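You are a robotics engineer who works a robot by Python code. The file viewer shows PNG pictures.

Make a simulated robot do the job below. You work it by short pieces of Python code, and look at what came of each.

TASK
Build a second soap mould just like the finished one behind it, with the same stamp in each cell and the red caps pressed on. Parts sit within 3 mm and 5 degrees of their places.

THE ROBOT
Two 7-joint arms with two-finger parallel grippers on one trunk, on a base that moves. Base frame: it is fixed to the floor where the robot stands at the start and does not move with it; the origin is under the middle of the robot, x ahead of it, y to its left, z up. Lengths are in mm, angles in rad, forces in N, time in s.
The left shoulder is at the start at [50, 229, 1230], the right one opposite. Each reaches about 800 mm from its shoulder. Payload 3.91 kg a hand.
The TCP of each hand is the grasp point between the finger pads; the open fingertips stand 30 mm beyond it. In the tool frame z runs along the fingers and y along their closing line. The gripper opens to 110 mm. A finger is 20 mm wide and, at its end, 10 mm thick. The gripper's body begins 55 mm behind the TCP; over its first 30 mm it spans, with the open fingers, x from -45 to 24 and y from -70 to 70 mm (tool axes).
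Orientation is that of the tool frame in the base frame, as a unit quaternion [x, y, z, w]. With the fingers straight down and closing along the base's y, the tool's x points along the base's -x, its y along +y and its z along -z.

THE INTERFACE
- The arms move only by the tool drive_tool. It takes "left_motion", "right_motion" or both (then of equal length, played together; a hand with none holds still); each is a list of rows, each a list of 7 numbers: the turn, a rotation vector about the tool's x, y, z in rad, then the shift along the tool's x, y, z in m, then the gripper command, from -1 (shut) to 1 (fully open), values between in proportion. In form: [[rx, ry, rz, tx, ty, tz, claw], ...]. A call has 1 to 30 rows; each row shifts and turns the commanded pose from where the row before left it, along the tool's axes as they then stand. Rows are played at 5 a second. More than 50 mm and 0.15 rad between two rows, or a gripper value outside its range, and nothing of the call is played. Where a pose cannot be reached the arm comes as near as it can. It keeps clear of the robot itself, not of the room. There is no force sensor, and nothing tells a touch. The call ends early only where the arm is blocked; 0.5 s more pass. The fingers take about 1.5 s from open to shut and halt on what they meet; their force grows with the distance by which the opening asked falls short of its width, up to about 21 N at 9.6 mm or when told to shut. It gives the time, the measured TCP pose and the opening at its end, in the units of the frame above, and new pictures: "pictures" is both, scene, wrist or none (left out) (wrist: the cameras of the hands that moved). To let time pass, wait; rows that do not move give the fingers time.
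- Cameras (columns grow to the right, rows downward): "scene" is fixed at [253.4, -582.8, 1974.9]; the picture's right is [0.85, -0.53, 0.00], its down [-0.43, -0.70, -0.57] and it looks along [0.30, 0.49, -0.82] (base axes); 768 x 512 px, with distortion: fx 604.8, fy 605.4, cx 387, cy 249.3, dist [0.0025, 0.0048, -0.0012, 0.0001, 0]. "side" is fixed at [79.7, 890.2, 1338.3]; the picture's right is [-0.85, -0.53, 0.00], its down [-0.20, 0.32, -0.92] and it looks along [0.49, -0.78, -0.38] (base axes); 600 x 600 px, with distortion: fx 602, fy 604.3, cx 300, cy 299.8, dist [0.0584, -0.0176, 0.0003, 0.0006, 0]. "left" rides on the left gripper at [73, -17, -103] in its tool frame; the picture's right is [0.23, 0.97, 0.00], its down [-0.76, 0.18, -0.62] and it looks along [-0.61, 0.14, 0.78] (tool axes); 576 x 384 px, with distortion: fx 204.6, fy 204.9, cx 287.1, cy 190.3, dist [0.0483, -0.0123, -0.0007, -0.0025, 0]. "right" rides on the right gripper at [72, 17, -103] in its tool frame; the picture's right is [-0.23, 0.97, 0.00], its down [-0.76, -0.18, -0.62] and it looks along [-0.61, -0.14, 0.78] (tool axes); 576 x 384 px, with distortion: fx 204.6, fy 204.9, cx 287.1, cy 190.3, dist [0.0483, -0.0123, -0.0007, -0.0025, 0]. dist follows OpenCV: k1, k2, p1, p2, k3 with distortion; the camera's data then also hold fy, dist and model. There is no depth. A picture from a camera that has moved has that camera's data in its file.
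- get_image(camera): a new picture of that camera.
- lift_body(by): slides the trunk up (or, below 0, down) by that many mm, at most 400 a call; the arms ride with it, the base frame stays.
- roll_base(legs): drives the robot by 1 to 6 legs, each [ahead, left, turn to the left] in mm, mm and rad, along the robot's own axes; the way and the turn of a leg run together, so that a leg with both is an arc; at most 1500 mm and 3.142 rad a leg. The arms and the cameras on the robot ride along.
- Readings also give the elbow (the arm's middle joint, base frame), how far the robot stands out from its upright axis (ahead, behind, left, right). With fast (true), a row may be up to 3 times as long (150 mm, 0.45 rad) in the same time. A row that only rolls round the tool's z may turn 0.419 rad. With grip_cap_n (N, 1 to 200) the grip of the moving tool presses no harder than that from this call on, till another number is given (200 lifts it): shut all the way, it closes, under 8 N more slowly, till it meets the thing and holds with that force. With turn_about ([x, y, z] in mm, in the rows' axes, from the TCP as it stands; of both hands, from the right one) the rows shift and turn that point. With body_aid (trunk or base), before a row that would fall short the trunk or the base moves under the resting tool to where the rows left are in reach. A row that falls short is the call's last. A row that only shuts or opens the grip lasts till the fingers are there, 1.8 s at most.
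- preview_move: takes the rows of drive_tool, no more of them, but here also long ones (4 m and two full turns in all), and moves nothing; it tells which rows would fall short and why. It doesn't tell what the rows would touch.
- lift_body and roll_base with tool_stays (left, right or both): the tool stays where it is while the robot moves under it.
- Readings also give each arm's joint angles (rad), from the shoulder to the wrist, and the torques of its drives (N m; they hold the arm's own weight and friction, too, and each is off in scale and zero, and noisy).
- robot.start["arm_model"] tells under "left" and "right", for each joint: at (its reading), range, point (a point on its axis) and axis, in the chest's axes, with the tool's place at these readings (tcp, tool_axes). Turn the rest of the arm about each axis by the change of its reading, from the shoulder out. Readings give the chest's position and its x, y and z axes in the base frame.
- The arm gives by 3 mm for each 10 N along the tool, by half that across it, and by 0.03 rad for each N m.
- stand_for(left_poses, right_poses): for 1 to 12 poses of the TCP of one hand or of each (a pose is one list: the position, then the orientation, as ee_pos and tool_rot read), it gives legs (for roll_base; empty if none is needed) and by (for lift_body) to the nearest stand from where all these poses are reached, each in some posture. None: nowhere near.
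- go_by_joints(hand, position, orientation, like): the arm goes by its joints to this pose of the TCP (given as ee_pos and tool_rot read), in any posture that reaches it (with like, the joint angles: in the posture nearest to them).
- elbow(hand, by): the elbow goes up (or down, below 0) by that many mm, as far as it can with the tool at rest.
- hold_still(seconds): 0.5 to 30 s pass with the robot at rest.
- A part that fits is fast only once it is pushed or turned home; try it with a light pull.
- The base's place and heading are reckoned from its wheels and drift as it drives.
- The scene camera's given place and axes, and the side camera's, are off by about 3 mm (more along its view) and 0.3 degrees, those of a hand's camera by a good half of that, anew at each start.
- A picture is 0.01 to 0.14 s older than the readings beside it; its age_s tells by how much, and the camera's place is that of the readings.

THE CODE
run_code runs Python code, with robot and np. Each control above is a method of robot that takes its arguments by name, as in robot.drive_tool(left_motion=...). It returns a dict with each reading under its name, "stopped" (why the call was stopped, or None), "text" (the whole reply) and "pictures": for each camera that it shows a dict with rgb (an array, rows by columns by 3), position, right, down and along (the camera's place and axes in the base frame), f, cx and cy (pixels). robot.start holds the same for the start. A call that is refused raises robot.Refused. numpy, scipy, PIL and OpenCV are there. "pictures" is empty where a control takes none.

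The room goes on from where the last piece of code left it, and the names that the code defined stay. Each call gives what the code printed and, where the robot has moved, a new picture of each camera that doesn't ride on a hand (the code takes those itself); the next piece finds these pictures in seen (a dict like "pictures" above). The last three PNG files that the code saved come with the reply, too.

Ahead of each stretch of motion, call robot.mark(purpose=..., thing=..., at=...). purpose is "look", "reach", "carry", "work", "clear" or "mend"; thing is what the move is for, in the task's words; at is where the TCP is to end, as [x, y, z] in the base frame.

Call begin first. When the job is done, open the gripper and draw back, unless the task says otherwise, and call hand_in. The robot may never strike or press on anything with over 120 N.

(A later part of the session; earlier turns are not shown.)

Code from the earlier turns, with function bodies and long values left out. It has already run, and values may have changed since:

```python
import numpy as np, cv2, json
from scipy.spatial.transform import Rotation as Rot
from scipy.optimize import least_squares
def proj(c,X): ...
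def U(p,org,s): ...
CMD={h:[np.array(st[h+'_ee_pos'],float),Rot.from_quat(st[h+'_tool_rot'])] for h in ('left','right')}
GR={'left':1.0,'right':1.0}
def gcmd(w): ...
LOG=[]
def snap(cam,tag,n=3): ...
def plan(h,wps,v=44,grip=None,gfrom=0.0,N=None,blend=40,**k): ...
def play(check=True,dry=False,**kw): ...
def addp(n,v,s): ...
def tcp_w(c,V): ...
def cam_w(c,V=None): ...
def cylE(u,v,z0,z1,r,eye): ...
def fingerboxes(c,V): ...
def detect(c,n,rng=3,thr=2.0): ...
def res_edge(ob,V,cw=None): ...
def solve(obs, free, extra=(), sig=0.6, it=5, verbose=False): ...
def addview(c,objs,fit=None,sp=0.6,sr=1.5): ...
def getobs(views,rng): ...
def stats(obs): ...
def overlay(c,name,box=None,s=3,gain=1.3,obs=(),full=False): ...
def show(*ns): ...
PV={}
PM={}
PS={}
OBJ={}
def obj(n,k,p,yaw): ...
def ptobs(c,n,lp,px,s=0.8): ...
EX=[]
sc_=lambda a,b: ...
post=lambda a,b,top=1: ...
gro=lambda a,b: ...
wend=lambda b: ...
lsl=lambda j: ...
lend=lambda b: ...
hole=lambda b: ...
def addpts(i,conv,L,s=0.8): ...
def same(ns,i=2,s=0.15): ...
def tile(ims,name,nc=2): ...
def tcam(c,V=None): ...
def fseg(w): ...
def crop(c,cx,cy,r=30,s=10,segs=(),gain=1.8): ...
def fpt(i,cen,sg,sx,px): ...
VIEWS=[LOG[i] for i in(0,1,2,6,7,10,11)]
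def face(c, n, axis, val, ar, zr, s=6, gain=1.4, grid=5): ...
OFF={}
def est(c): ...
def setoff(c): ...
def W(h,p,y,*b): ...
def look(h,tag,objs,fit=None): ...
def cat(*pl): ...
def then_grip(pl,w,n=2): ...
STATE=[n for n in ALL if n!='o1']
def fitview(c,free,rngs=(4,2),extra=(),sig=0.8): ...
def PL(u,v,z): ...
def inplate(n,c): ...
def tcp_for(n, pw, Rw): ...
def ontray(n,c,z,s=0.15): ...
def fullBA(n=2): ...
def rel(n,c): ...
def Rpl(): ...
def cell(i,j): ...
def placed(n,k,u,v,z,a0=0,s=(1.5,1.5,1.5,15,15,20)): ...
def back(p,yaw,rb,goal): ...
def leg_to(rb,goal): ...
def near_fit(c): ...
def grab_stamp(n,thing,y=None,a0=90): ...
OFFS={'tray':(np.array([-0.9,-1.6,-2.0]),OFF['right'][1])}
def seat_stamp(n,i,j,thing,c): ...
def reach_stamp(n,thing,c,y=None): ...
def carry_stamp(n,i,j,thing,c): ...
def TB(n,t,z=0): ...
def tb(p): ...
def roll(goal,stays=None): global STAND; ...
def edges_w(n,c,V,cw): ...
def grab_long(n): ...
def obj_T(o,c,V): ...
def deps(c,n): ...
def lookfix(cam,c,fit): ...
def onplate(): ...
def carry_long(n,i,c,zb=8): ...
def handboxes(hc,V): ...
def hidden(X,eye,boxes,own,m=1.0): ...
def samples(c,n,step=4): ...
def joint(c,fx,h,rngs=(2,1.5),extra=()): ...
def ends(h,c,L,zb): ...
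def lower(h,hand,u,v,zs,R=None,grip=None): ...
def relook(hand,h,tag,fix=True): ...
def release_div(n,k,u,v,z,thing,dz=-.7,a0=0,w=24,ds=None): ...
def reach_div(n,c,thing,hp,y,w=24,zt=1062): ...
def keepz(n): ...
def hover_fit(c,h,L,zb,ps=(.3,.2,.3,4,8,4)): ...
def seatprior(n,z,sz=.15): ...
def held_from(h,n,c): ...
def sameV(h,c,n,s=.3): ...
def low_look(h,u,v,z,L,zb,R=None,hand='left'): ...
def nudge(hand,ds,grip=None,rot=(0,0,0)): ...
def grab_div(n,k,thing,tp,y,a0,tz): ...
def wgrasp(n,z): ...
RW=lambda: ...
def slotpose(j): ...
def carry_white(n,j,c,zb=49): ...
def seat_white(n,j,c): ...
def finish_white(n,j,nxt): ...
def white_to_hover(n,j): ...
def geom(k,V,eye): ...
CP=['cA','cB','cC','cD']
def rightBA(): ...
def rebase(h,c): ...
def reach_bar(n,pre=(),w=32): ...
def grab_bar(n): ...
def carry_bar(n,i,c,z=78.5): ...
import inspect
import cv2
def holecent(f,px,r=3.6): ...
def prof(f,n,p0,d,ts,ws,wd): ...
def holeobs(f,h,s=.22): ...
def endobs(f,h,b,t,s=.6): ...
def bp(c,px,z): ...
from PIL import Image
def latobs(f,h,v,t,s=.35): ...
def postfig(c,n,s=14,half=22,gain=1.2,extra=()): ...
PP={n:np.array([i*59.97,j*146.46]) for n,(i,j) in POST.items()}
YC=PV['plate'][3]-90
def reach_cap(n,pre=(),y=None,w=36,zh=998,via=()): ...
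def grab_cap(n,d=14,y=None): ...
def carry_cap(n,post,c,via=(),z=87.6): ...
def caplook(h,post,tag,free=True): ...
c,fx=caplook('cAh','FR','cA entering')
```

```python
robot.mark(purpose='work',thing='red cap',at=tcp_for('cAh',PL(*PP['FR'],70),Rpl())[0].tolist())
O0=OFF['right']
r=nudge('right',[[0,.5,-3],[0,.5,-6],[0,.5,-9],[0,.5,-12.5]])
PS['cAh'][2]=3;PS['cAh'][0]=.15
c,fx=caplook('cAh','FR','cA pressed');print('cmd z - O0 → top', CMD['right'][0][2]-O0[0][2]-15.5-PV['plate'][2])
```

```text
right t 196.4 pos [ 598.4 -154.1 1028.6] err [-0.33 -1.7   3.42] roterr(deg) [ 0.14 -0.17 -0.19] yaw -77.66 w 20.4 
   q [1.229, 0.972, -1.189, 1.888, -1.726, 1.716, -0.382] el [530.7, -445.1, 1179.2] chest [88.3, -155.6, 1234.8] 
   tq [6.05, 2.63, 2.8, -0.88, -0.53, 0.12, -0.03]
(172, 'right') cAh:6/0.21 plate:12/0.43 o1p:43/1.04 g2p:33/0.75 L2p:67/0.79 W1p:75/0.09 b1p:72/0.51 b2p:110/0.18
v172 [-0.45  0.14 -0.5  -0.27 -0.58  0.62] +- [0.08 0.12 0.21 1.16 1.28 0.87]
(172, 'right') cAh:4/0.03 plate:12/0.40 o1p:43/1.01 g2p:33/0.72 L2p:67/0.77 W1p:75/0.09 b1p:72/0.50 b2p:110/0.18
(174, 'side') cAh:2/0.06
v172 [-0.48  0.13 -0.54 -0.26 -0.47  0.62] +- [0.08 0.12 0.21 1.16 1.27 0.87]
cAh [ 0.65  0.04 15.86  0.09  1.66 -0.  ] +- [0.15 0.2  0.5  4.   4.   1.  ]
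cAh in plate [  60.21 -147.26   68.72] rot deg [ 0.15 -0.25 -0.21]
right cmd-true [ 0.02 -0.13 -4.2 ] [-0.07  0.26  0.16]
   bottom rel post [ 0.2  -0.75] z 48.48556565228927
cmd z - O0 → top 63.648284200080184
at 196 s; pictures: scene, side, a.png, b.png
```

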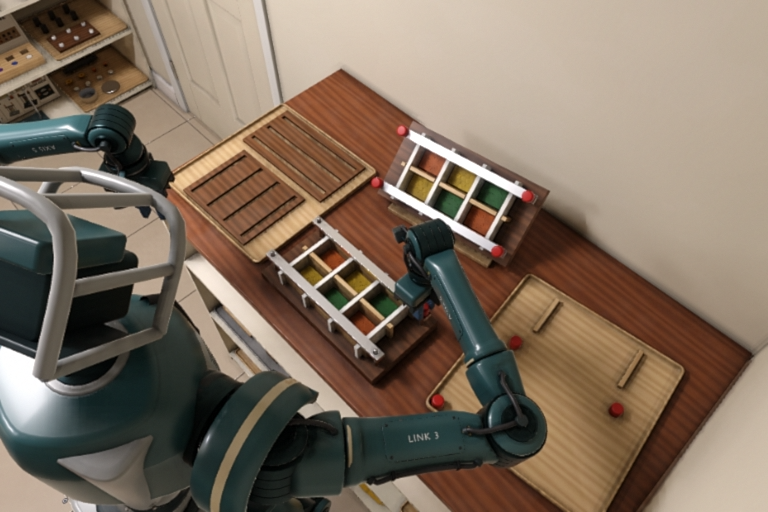

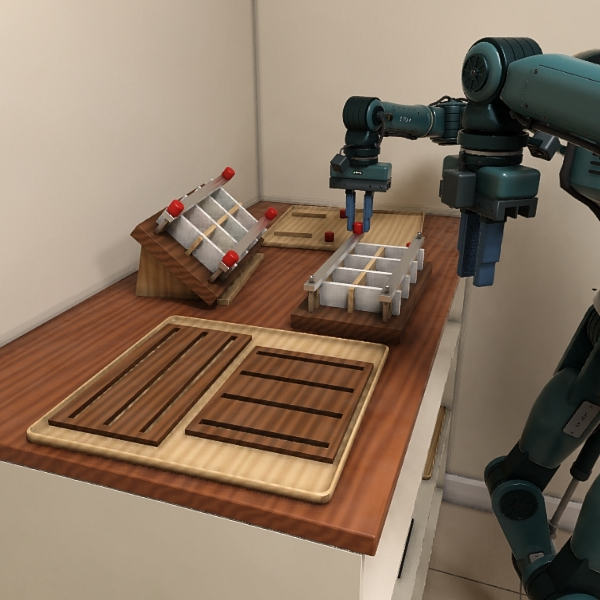

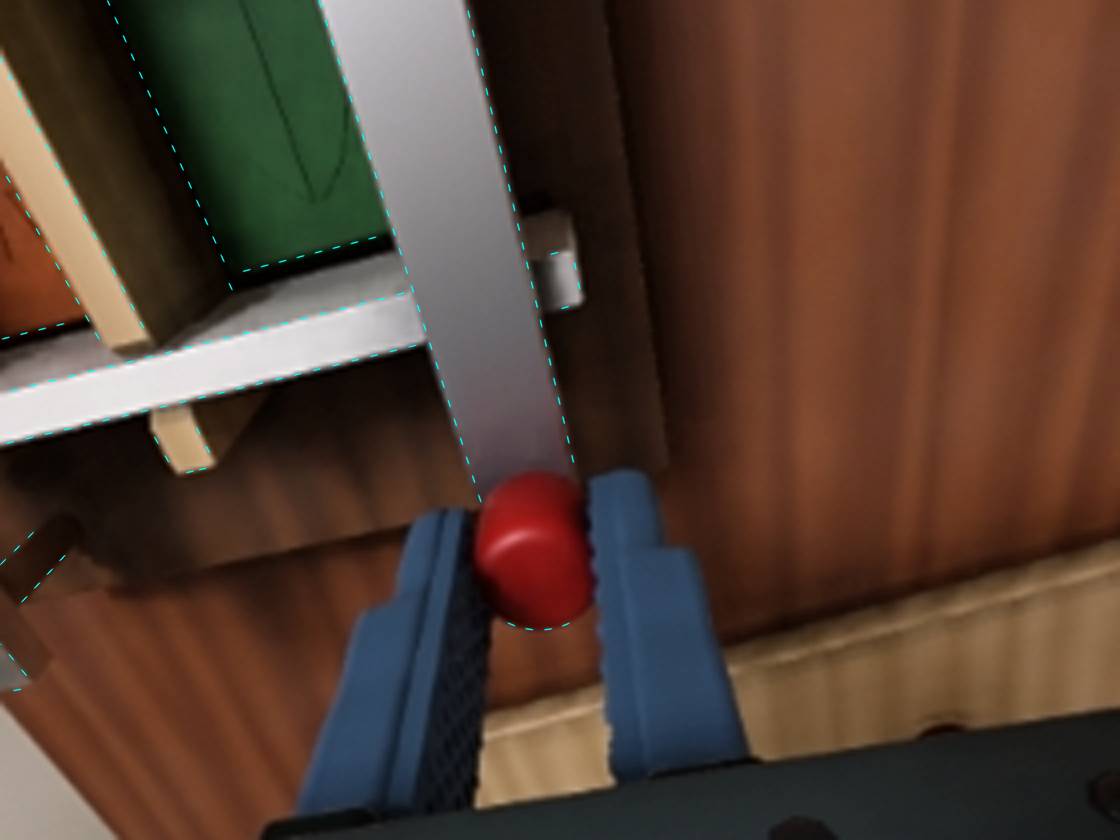

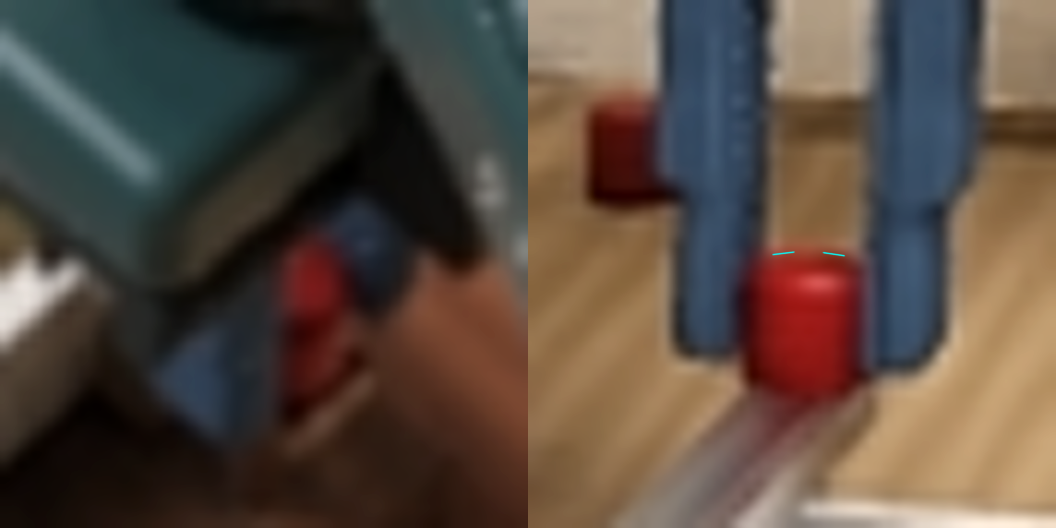

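```python
z1=r['right_ee_pos'][2]
r=nudge('right',[[0,0,-3],[0,0,-6]])
PS['cAh'][2]=3
c,fx=caplook('cAh','FR','cA pressed2');print('dz',r['right_ee_pos'][2]-z1)
```

```text
right t 197.0 pos [ 598.4 -154.1 1028.6] err [-0.33 -1.7   9.42] roterr(deg) [-0.   -0.35 -0.19] yaw -77.66 w 20.4 
   q [1.227, 0.969, -1.19, 1.885, -1.73, 1.716, -0.384] el [529.8, -443.3, 1174.7] chest [85.2, -154.9, 1234.7] 
   tq [2.3, 0.39, -0.26, -0.59, -0.42, -0.73, 0.12]
(175, 'right') cAh:4/0.04 plate:12/0.36 o1p:43/0.96 g2p:33/0.60 L2p:66/0.70 W1p:75/0.10 b1p:72/0.45 b2p:110/0.16
v175 [-0.17 -0.43  0.05 -0.21  0.06  1.14] +- [0.08 0.12 0.21 1.15 1.27 0.86]
(175, 'right') cAh:4/0.06 plate:11/0.33 o1p:43/0.92 g2p:33/0.59 L2p:66/0.71 W1p:75/0.09 b1p:72/0.47 b2p:110/0.17
(177, 'side') cAh:2/0.12
v175 [-0.18 -0.43  0.02 -0.19  0.14  1.17] +- [0.08 0.12 0.2  1.15 1.26 0.86]
cAh [ 0.65  0.04 15.85  0.09  1.67 -0.  ] +- [0.15 0.2  0.5  4.   4.   1.  ]
cAh in plate [  60.14 -147.21   68.62] rot deg [ 0.09 -0.34 -0.15]
right cmd-true [  0.13  -0.18 -10.09] [-0.03  0.36  0.1 ]
   bottom rel post [ 0.16 -0.71] z 48.3893651756306
dz 0.0
at 197 s; pictures: scene, side, a.png, b.png
```

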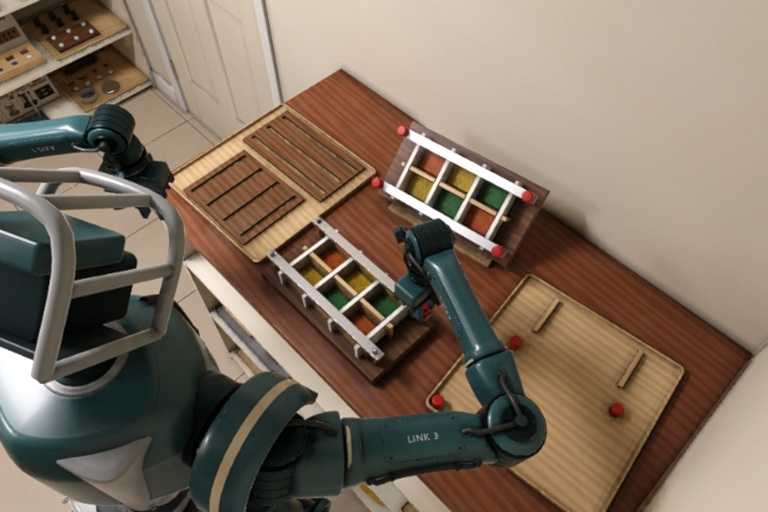

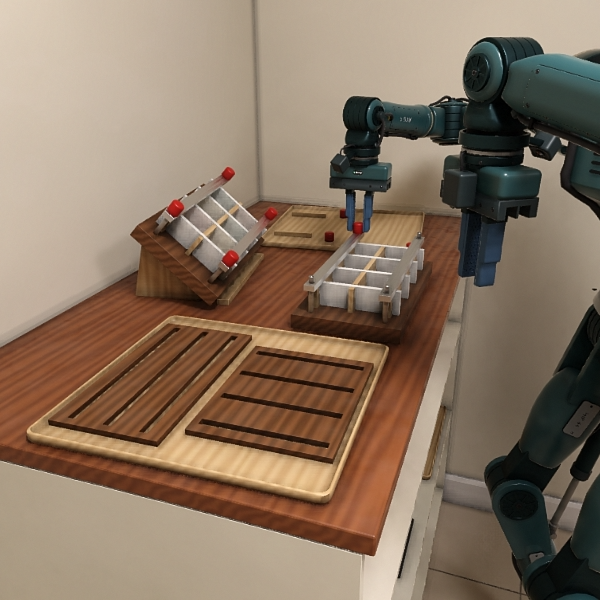

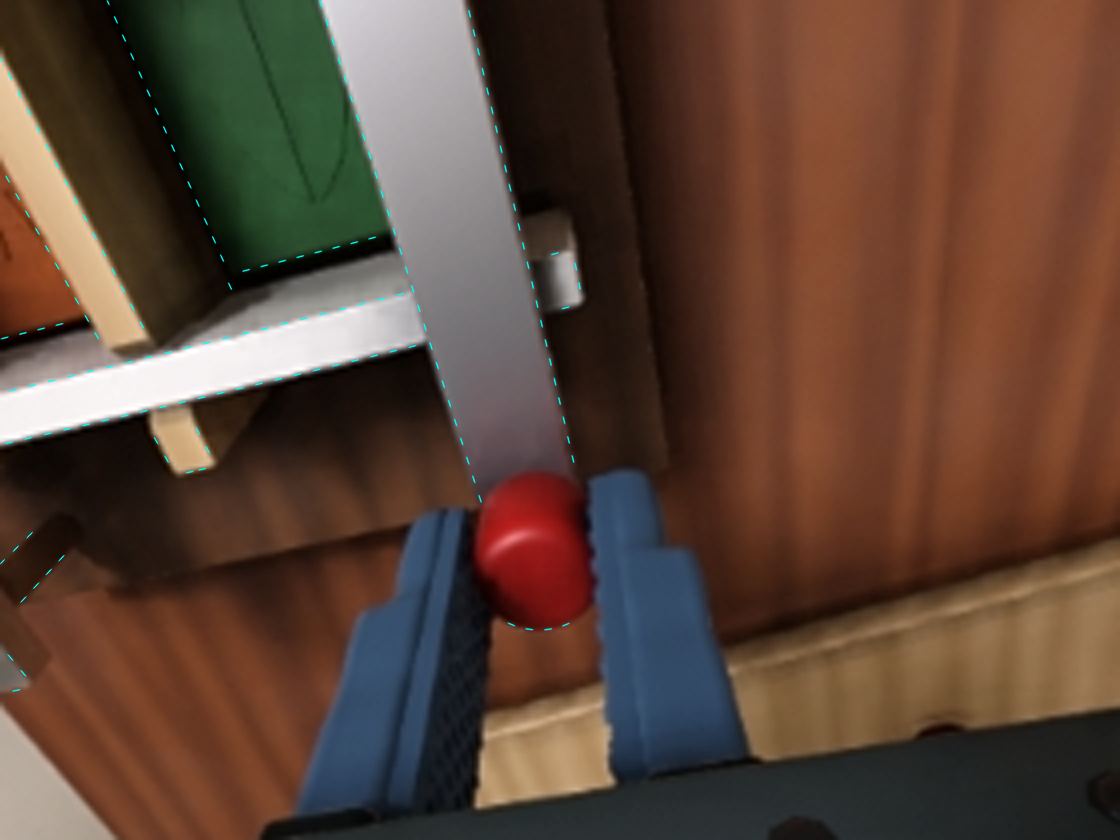

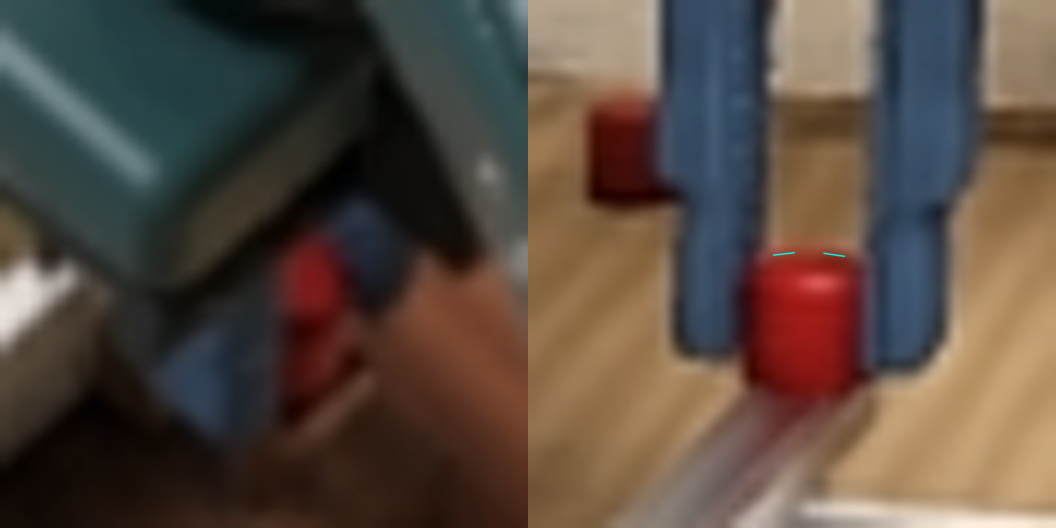

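```python
r=nudge('right',[[0,0,6],[0,0,11]])
ps=[(CMD['right'][0]+[0,0,dz],CMD['right'][1]) for dz in(0,0,3,6)]
r=play(right=(ps,[GR['right']]*4),grip_cap_n=2)
PS['cAh'][2]=8
c=look('right','cA pull',STATE+['cAh'],['plate']+onplate());fitview(c,[],rngs=(3,2));print('tcp above plate',est(c)[0][2]-PV['plate'][2])
f=lookfix('side',c,[]);q=proj(cam_w(f,PV),PL(*PP['FR'],68))[0]
old=[x for x in LOG if x['cam']=='side'][-2]
cr=lambda x,b,s:cv2.resize(np.clip(x['rgb'],0,255).astype(np.uint8)[b[1]:b[3],b[0]:b[2]],None,fx=s,fy=s,interpolation=cv2.INTER_CUBIC)
b=(int(q[0])-22,int(q[1])-22,int(q[0])+22,int(q[1])+22)
Image.fromarray(np.hstack([cr(old,b,12),cr(f,b,12)])).save('b.png');overlay(c,'a.png',(150,20,430,230),4,gain=1.2)
```

```text
right t 197.8 pos [ 598.6 -153.6 1030.3] err [-0.13 -1.2   0.12] roterr(deg) [-0.   -0.35 -0.19] yaw -77.66 w 20.4 
   q [1.232, 0.969, -1.189, 1.892, -1.726, 1.723, -0.379] el [529.8, -443.3, 1174.7] chest [87.6, -154.5, 1233.8] 
   tq [9.21, 2.38, 5.02, -0.23, -0.22, 0.08, 0.03]
right t 199.2 pos [ 598.1 -154.1 1035. ] err [-0.63 -1.7  -1.18] roterr(deg) [-0.2  -0.04 -0.03] yaw -77.50 w 21.2 
   q [1.241, 0.967, -1.182, 1.888, -1.714, 1.737, -0.38] el [534.3, -439.8, 1179.4] chest [87.9, -154.5, 1234.1] 
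   tq [10.69, 2.43, 5.71, 0.45, -0.15, -0.1, 0.03]
(178, 'right') plate:9/0.34 o1p:42/0.79 g2p:32/0.59 L2p:63/0.65 W1p:72/0.11 b1p:71/0.50 b2p:109/0.18
v178 [ 0.22 -0.01 -0.31 -0.51  0.07  0.76] +- [0.08 0.12 0.21 1.18 1.28 0.89]
tcp above plate 90.72991236633754
at 199 s; pictures: scene, side, b.png, a.png
```

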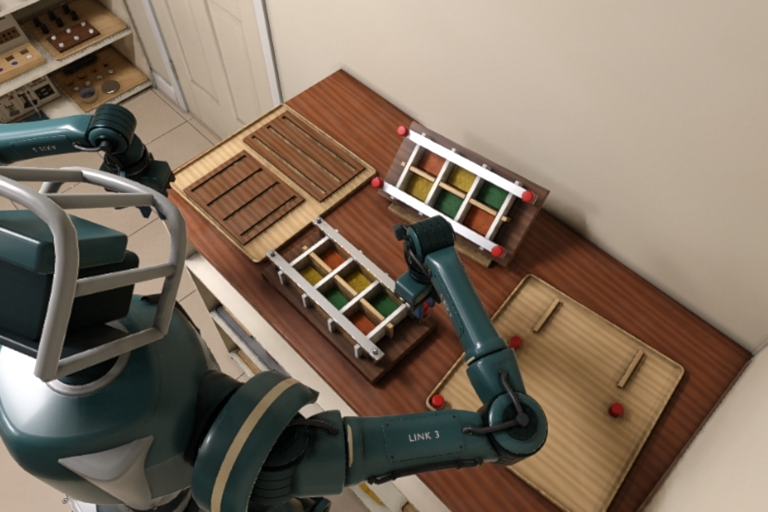

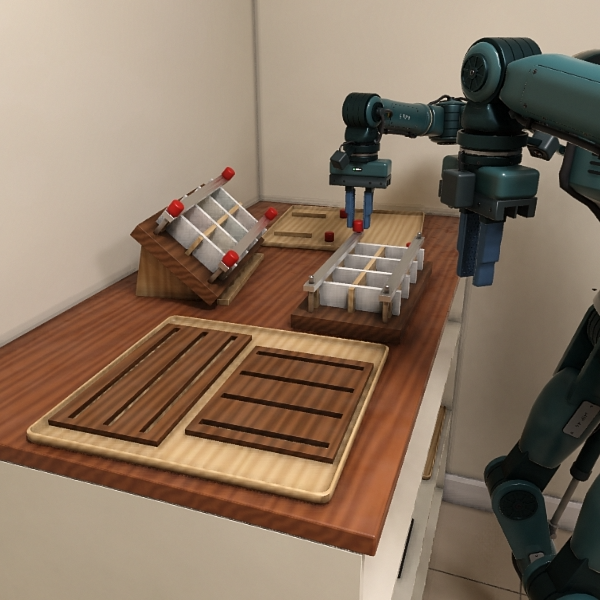

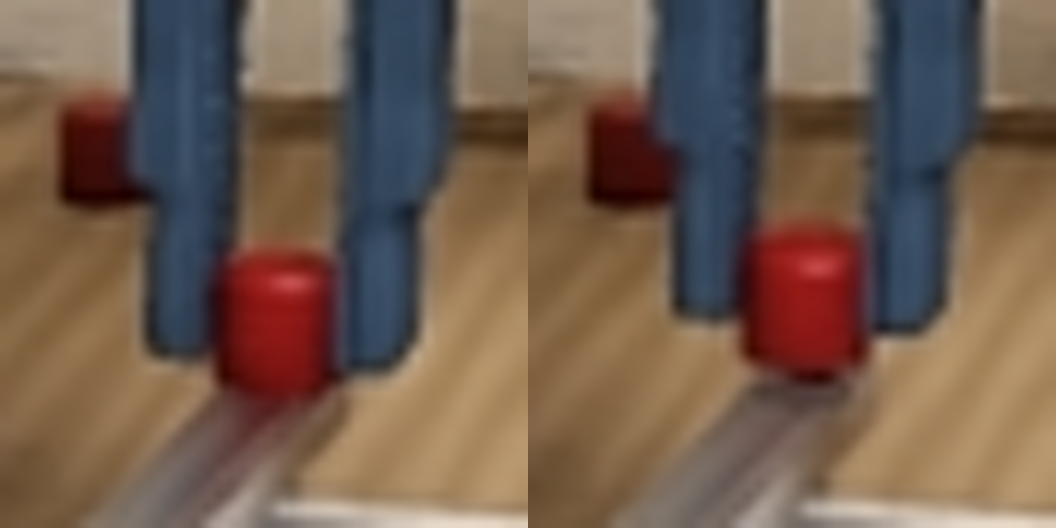

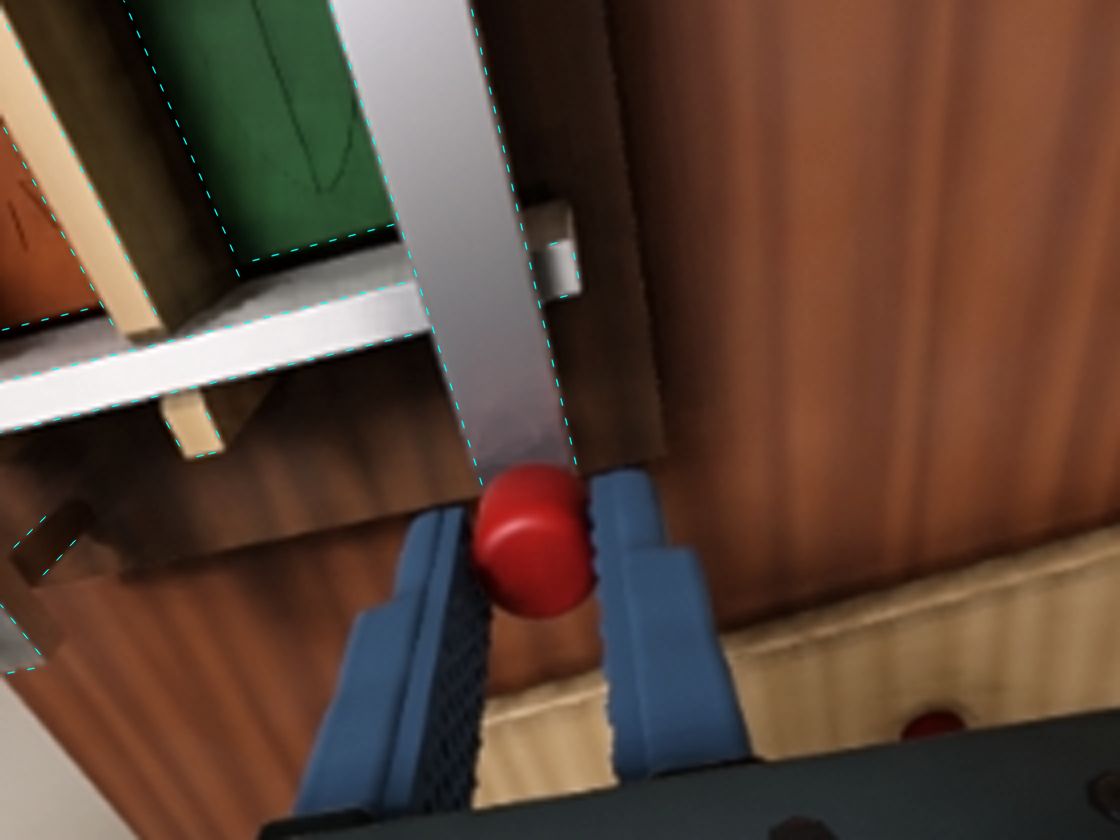

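```python
def captop(f,post,z0=70):
    # height of the cap's top from its upper outline in the side picture
    P=PL(*PP[post],0);cam=cam_w(f,PV);d=P-cam['position'] if isinstance(cam,dict) else None
    d=np.array(P)-np.array(f['position']);d[2]=0;d/=np.linalg.norm(d);s=np.array([-d[1],d[0],0])
    zs=np.arange(z0-8,z0+12,.25);im=f['rgb'].astype(np.float32);out=[]
    for z in zs:
        q=proj(cam,np.array([P+d*8.7+s*w+[0,0,z] for w in(-2,0,2)])).astype(np.float32);out.append(cv2.remap(im,q[None,:,0],q[None,:,1],cv2.INTER_CUBIC)[0].mean(0))
    out=np.array(out);g=out[:,1];hi=np.median(g[-12:]);lo=g.min();k=np.where(g<(hi+lo)/2)[0].max()
    return zs[k]+.25*((hi+lo)/2-g[k])/(g[k+1]-g[k])
for x in [x for x in LOG if x['cam']=='side'][-4:]: print(x['tag'],round(captop(x,'FR'),2))
robot.mark(purpose='work',thing='red cap',at=est(c)[0].tolist())
r=play(right=([tuple(CMD['right'])],[gcmd(28)]),grip_cap_n=200)
c=look('right','cA free',STATE,['plate']+onplate());fitview(c,[],rngs=(3,2))
f=lookfix('side',c,[]);print(captop(f,'FR'))
Image.fromarray(np.hstack([cr(x,b,12) for x in [x for x in LOG if x['cam']=='side'][-2:]])).save('b.png');overlay(c,'a.png',(150,20,430,230),4,gain=1.2)
```

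```text
cA entering 76.46
cA pressed 68.86
cA pressed2 69.01
cA pull 73.3
right t 199.8 pos [ 598.1 -154.1 1035.2] err [-0.63 -1.7  -0.98] roterr(deg) [-0.11 -0.11 -0.1 ] yaw -77.57 w 28.1 
   q [1.241, 0.967, -1.182, 1.888, -1.714, 1.737, -0.38] el [531.5, -444.7, 1180.1] chest [88.0, -154.4, 1234.1] 
   tq [10.29, 2.06, 5.74, 0.22, -0.07, -0.01, 0.0]
(180, 'right') plate:11/0.31 o1p:41/0.80 g2p:32/0.61 L2p:63/0.61 W1p:72/0.10 b1p:77/0.52 b2p:109/0.17
v180 [ 0.18 -0.12 -0.33 -0.63  0.    1.07] +- [0.08 0.12 0.21 1.18 1.29 0.88]
68.93144404888153
at 200 s; pictures: scene, side, b.png, a.png
```

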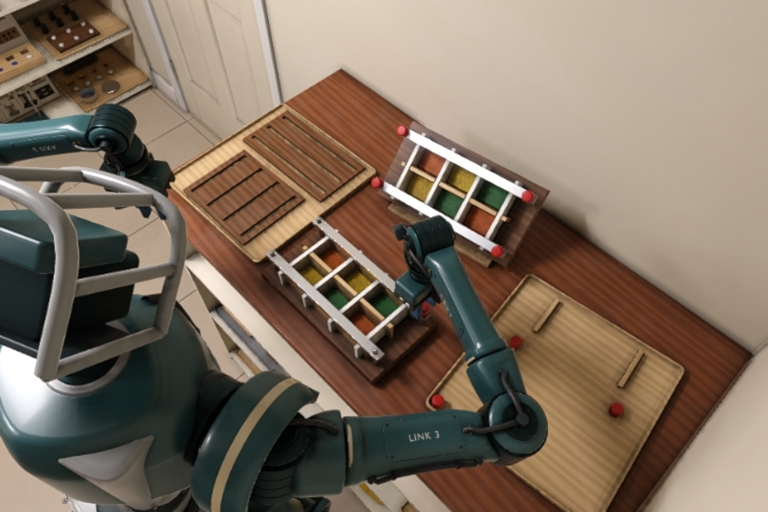

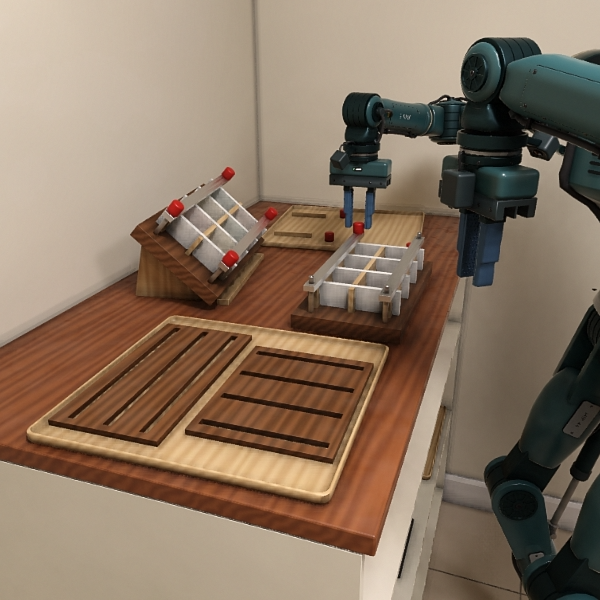

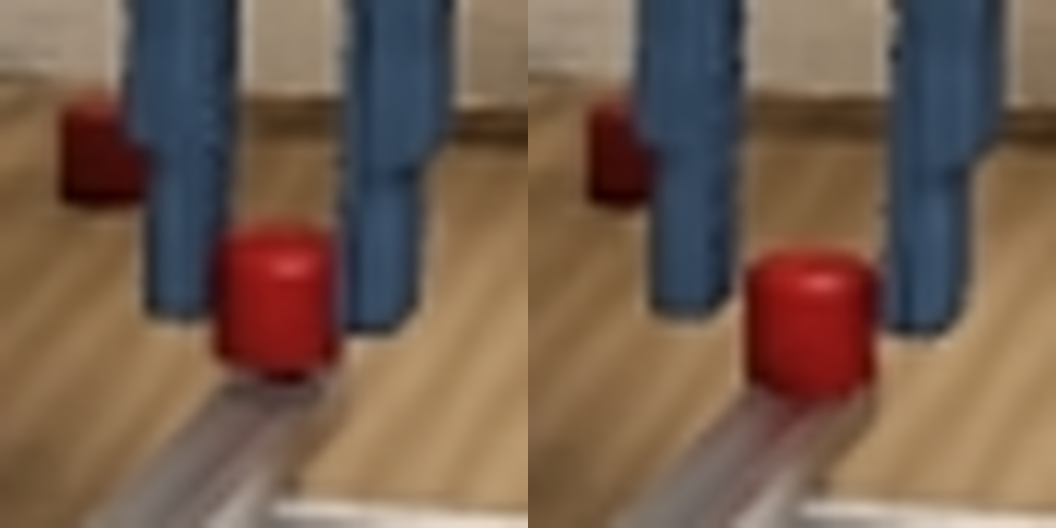

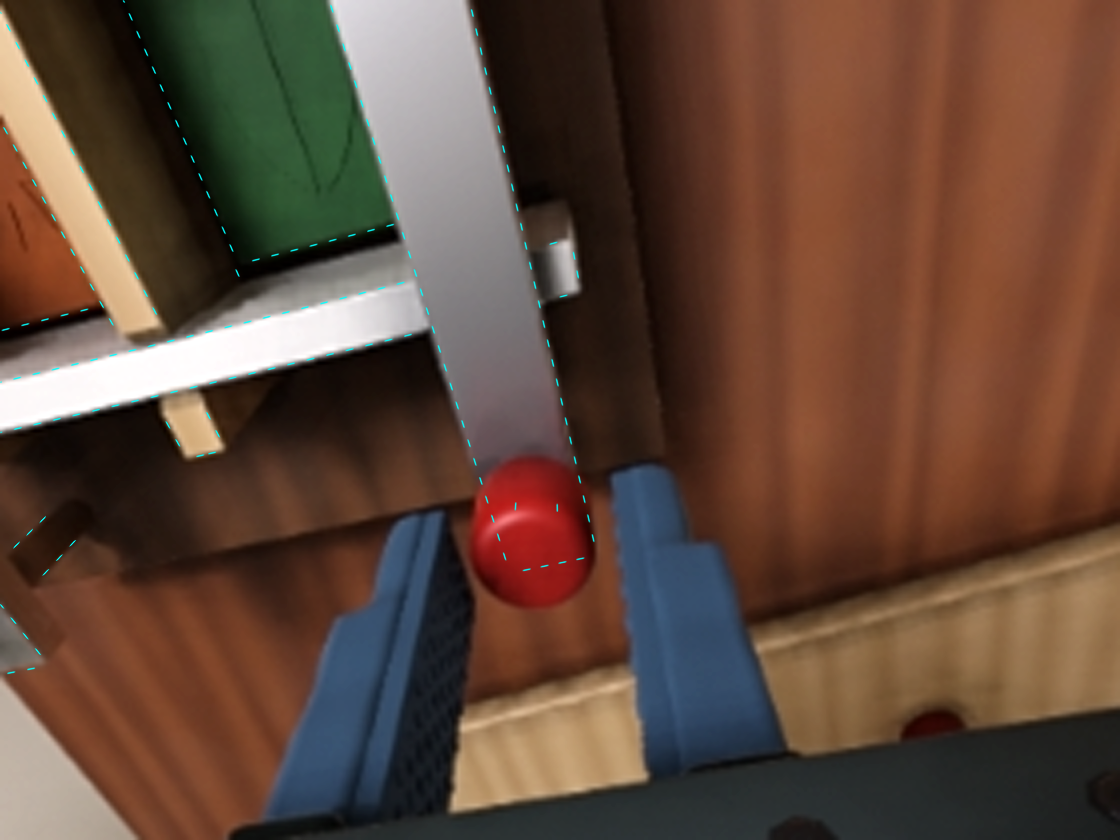

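```python
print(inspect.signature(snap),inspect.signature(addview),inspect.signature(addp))
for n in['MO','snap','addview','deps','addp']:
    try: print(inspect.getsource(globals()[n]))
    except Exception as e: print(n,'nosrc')
sa=snap('side','avg',16);sc_a=snap('scene','avg',8)
Image.fromarray(np.vstack([np.hstack([cr(sa,(160,190,196,226),14),cr(sa,(212,242,248,278),14)]),np.hstack([cr(sa,(211,157,247,193),14),cr(sa,(253,197,289,233),14)]),np.hstack([cr(sa,(341,212,377,248),14),cr(sa,(312,220,348,256),14)])])).save('a.png')
Image.fromarray(cr(c,(0,0,576,384),2)).save('b.png')
```

```text
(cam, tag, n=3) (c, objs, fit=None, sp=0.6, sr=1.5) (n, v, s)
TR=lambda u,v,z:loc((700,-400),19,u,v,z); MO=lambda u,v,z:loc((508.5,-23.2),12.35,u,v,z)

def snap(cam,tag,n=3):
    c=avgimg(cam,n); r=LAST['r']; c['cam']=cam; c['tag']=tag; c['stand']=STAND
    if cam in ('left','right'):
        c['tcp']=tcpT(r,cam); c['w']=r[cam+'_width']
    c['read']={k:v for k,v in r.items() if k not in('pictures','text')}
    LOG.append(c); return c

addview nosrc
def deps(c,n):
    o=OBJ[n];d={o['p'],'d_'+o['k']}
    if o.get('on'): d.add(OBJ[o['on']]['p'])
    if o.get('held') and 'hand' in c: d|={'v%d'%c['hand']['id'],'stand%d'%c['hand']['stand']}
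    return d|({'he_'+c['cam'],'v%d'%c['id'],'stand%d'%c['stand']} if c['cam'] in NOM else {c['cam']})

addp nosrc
at 200 s; pictures: a.png, b.png
```

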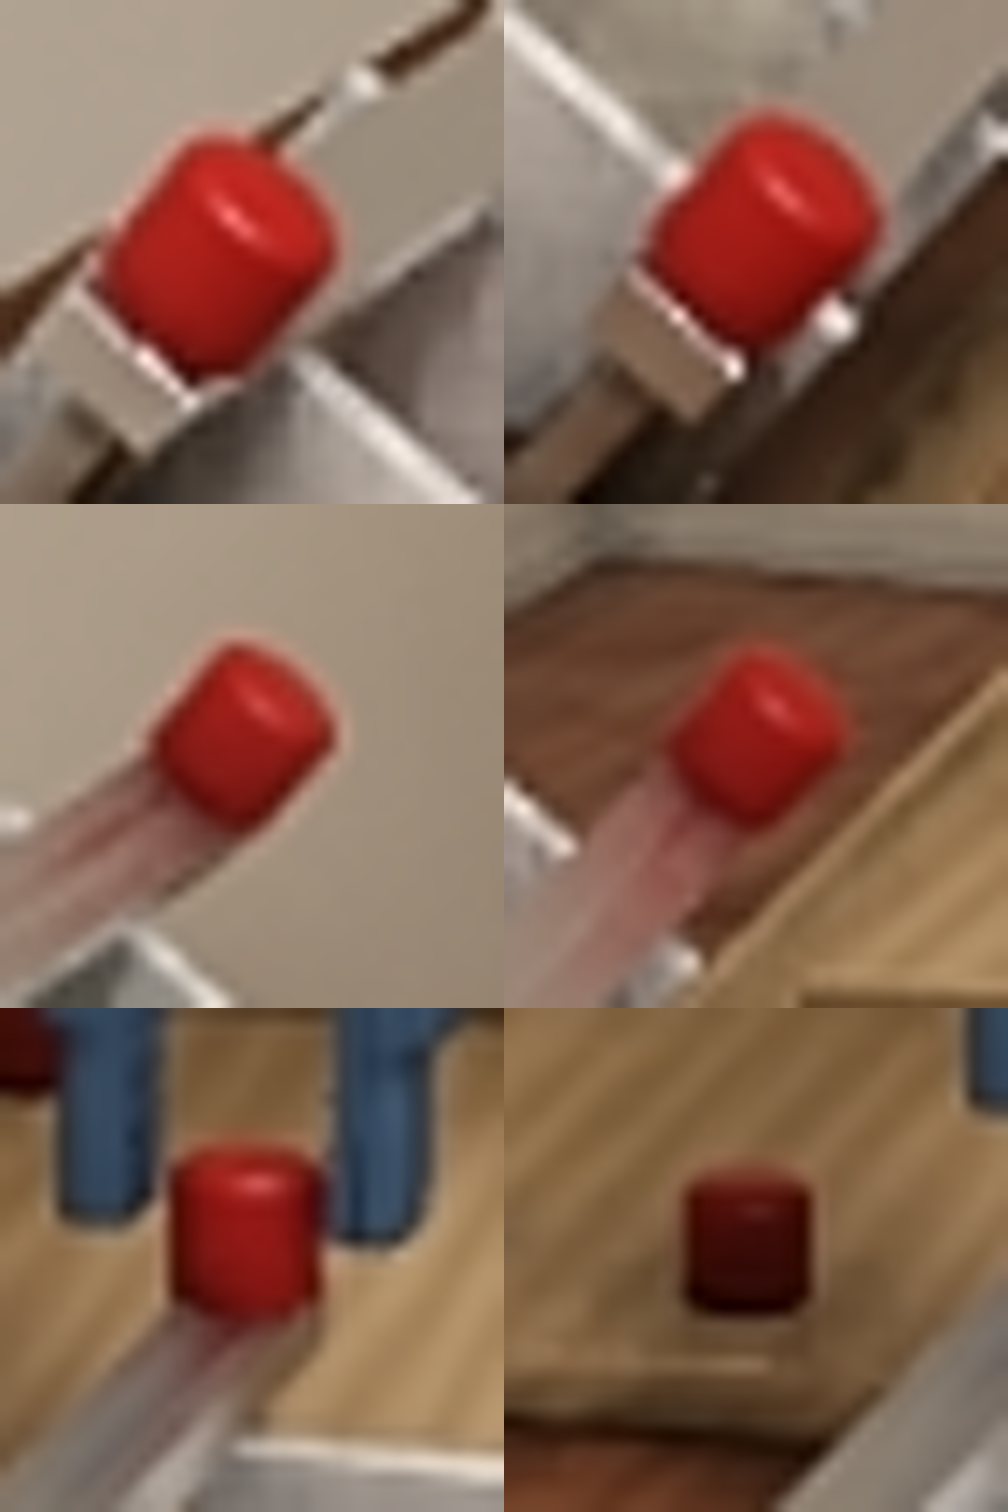

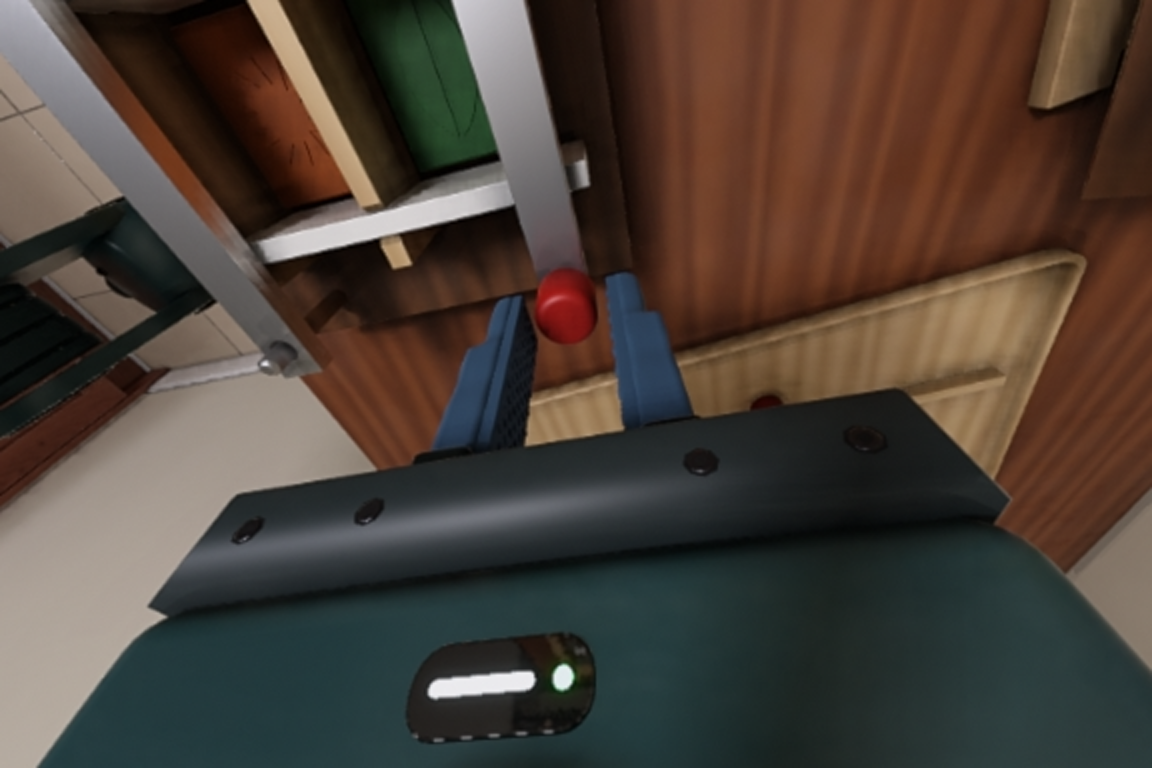

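```python
sa=addview(sa,[],[]);sc_a=addview(sc_a,[],[])
def tri2(obs,x0):
    return least_squares(lambda X:np.concatenate([proj(cam_w(c_,PV),X)[0]-q for c_,q in obs]),x0).x
def redc(f,q,r=12):
    im=f['rgb'].astype(float);x,y=int(q[0]),int(q[1]);w=im[y-r:y+r+1,x-r:x+r+1];m=(w[...,0]>2.6*w[...,1])&(w[...,0]>80);Y,X=np.nonzero(m);return np.array([X.mean()+x-r,Y.mean()+y-r])
MC={'mFL':((175,208),(402,131)),'mNL':((230,259),(377,182)),'mFR':((228,174),(527,196)),'mNR':((271,214),(497,251))}
X={n:tri2([(sa,redc(sa,a)),(sc_a,redc(sc_a,b_,8))],[750,0,1050]) for n,(a,b_) in MC.items()}
Xp={n:Rpl().T@(x-PV['plate'][:3]) for n,x in X.items()};print(Xp)
eu=Xp['mFL']+Xp['mFR']-Xp['mNL']-Xp['mNR'];ev=Xp['mFL']-Xp['mFR']+Xp['mNL']-Xp['mNR'];print(np.linalg.norm(eu)/2,np.linalg.norm(ev)/2)
ev/=np.linalg.norm(ev);eu-=ev*(eu@ev);eu/=np.linalg.norm(eu);ez=np.cross(eu,ev);Rm=np.c_[eu,ev,ez];rvm=Rot.from_matrix(Rm).as_rotvec()*1000;print(rvm)
for b_,k in(('mbF','F'),('mbN','N')):
    OBJ[b_]=dict(k='bar',p=b_,on='plate');addp(b_,[*((Xp['m'+k+'L']+Xp['m'+k+'R'])/2-ez*9.5),*rvm],[3,3,3,10,10,10])
    for s,v in(('L',1),('R',-1)):
        n='m'+k+s;OBJ[n]=dict(k='cap',p=n,on=b_);addp(n,[0,v*146.46,19,0,0,0],[.4,.4,4,3,3,1])
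OBJ['cAp']=dict(k='cap',p='cAp',on='plate');addp('cAp',[*PP['FR'],69,0,0,0],[1,1,3,5,5,1])
MOD=['mbF','mbN']+list(MC)
for f in(sa,sc_a): f['objs']=MOD+['cAp','cB'];f['fit']=MOD+(['cAp'] if f is sa else [])
for rg in(2.5,1.5,1.2):
    ob=getobs([sa,sc_a],rg);solve(ob,MOD+['cAp'],it=3,sig=.5)
stats(ob);show(*MOD,'cAp');overlay(sa,'a.png',(150,155,300,285),8);overlay(sc_a,'b.png',(360,115,545,270),6)
```

```text
{'mFL': array([296.93, 138.38, 146.17]), 'mNL': array([206.33, 128.64,  66.93]), 'mFR': array([ 341.48, -149.02,  146.67]), 'mNR': array([ 252.99, -163.36,   66.22])}
120.57524172322852 293.2654620874563
[  56.83 -722.39  149.11]
(182, 'side') mbF:31/0.16 mbN:25/0.11 mFL:12/0.19 mNL:12/0.16 mFR:12/0.15 mNR:11/0.16 cAp:24/0.26
(183, 'scene') mbF:68/0.18 mbN:63/0.22 mFL:10/0.19 mNL:12/0.18 mFR:12/0.19 mNR:12/0.22
mbF [ 323.92   -3.85  141.42   52.49 -722.    146.23] +- [0.45 0.39 0.44 4.48 9.35 2.22]
mbN [ 236.66  -16.7    60.36   59.79 -721.25  150.22] +- [0.59 0.42 0.78 6.1  9.43 2.3 ]
mFL [  0.09 146.28  17.69  -0.11  -0.03  -0.  ] +- [0.29 0.34 0.69 3.   3.   1.  ]
mNL [ -0.   146.54  18.27  -0.03   0.05  -0.  ] +- [0.3  0.35 0.72 3.   3.   1.  ]
mFR [  -0.07 -146.45   16.72   -0.03   -0.04    0.  ] +- [0.29 0.34 1.25 3.   3.   1.  ]
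mNR [  -0.13 -146.6    17.54   -0.06    0.03   -0.  ] +- [0.3  0.34 1.83 3.   3.   1.  ]
cAp [  59.59 -146.66   69.04   -0.02    0.21   -0.  ] +- [0.39 0.97 0.44 4.99 4.98 1.  ]
at 200 s; pictures: a.png, b.png
```

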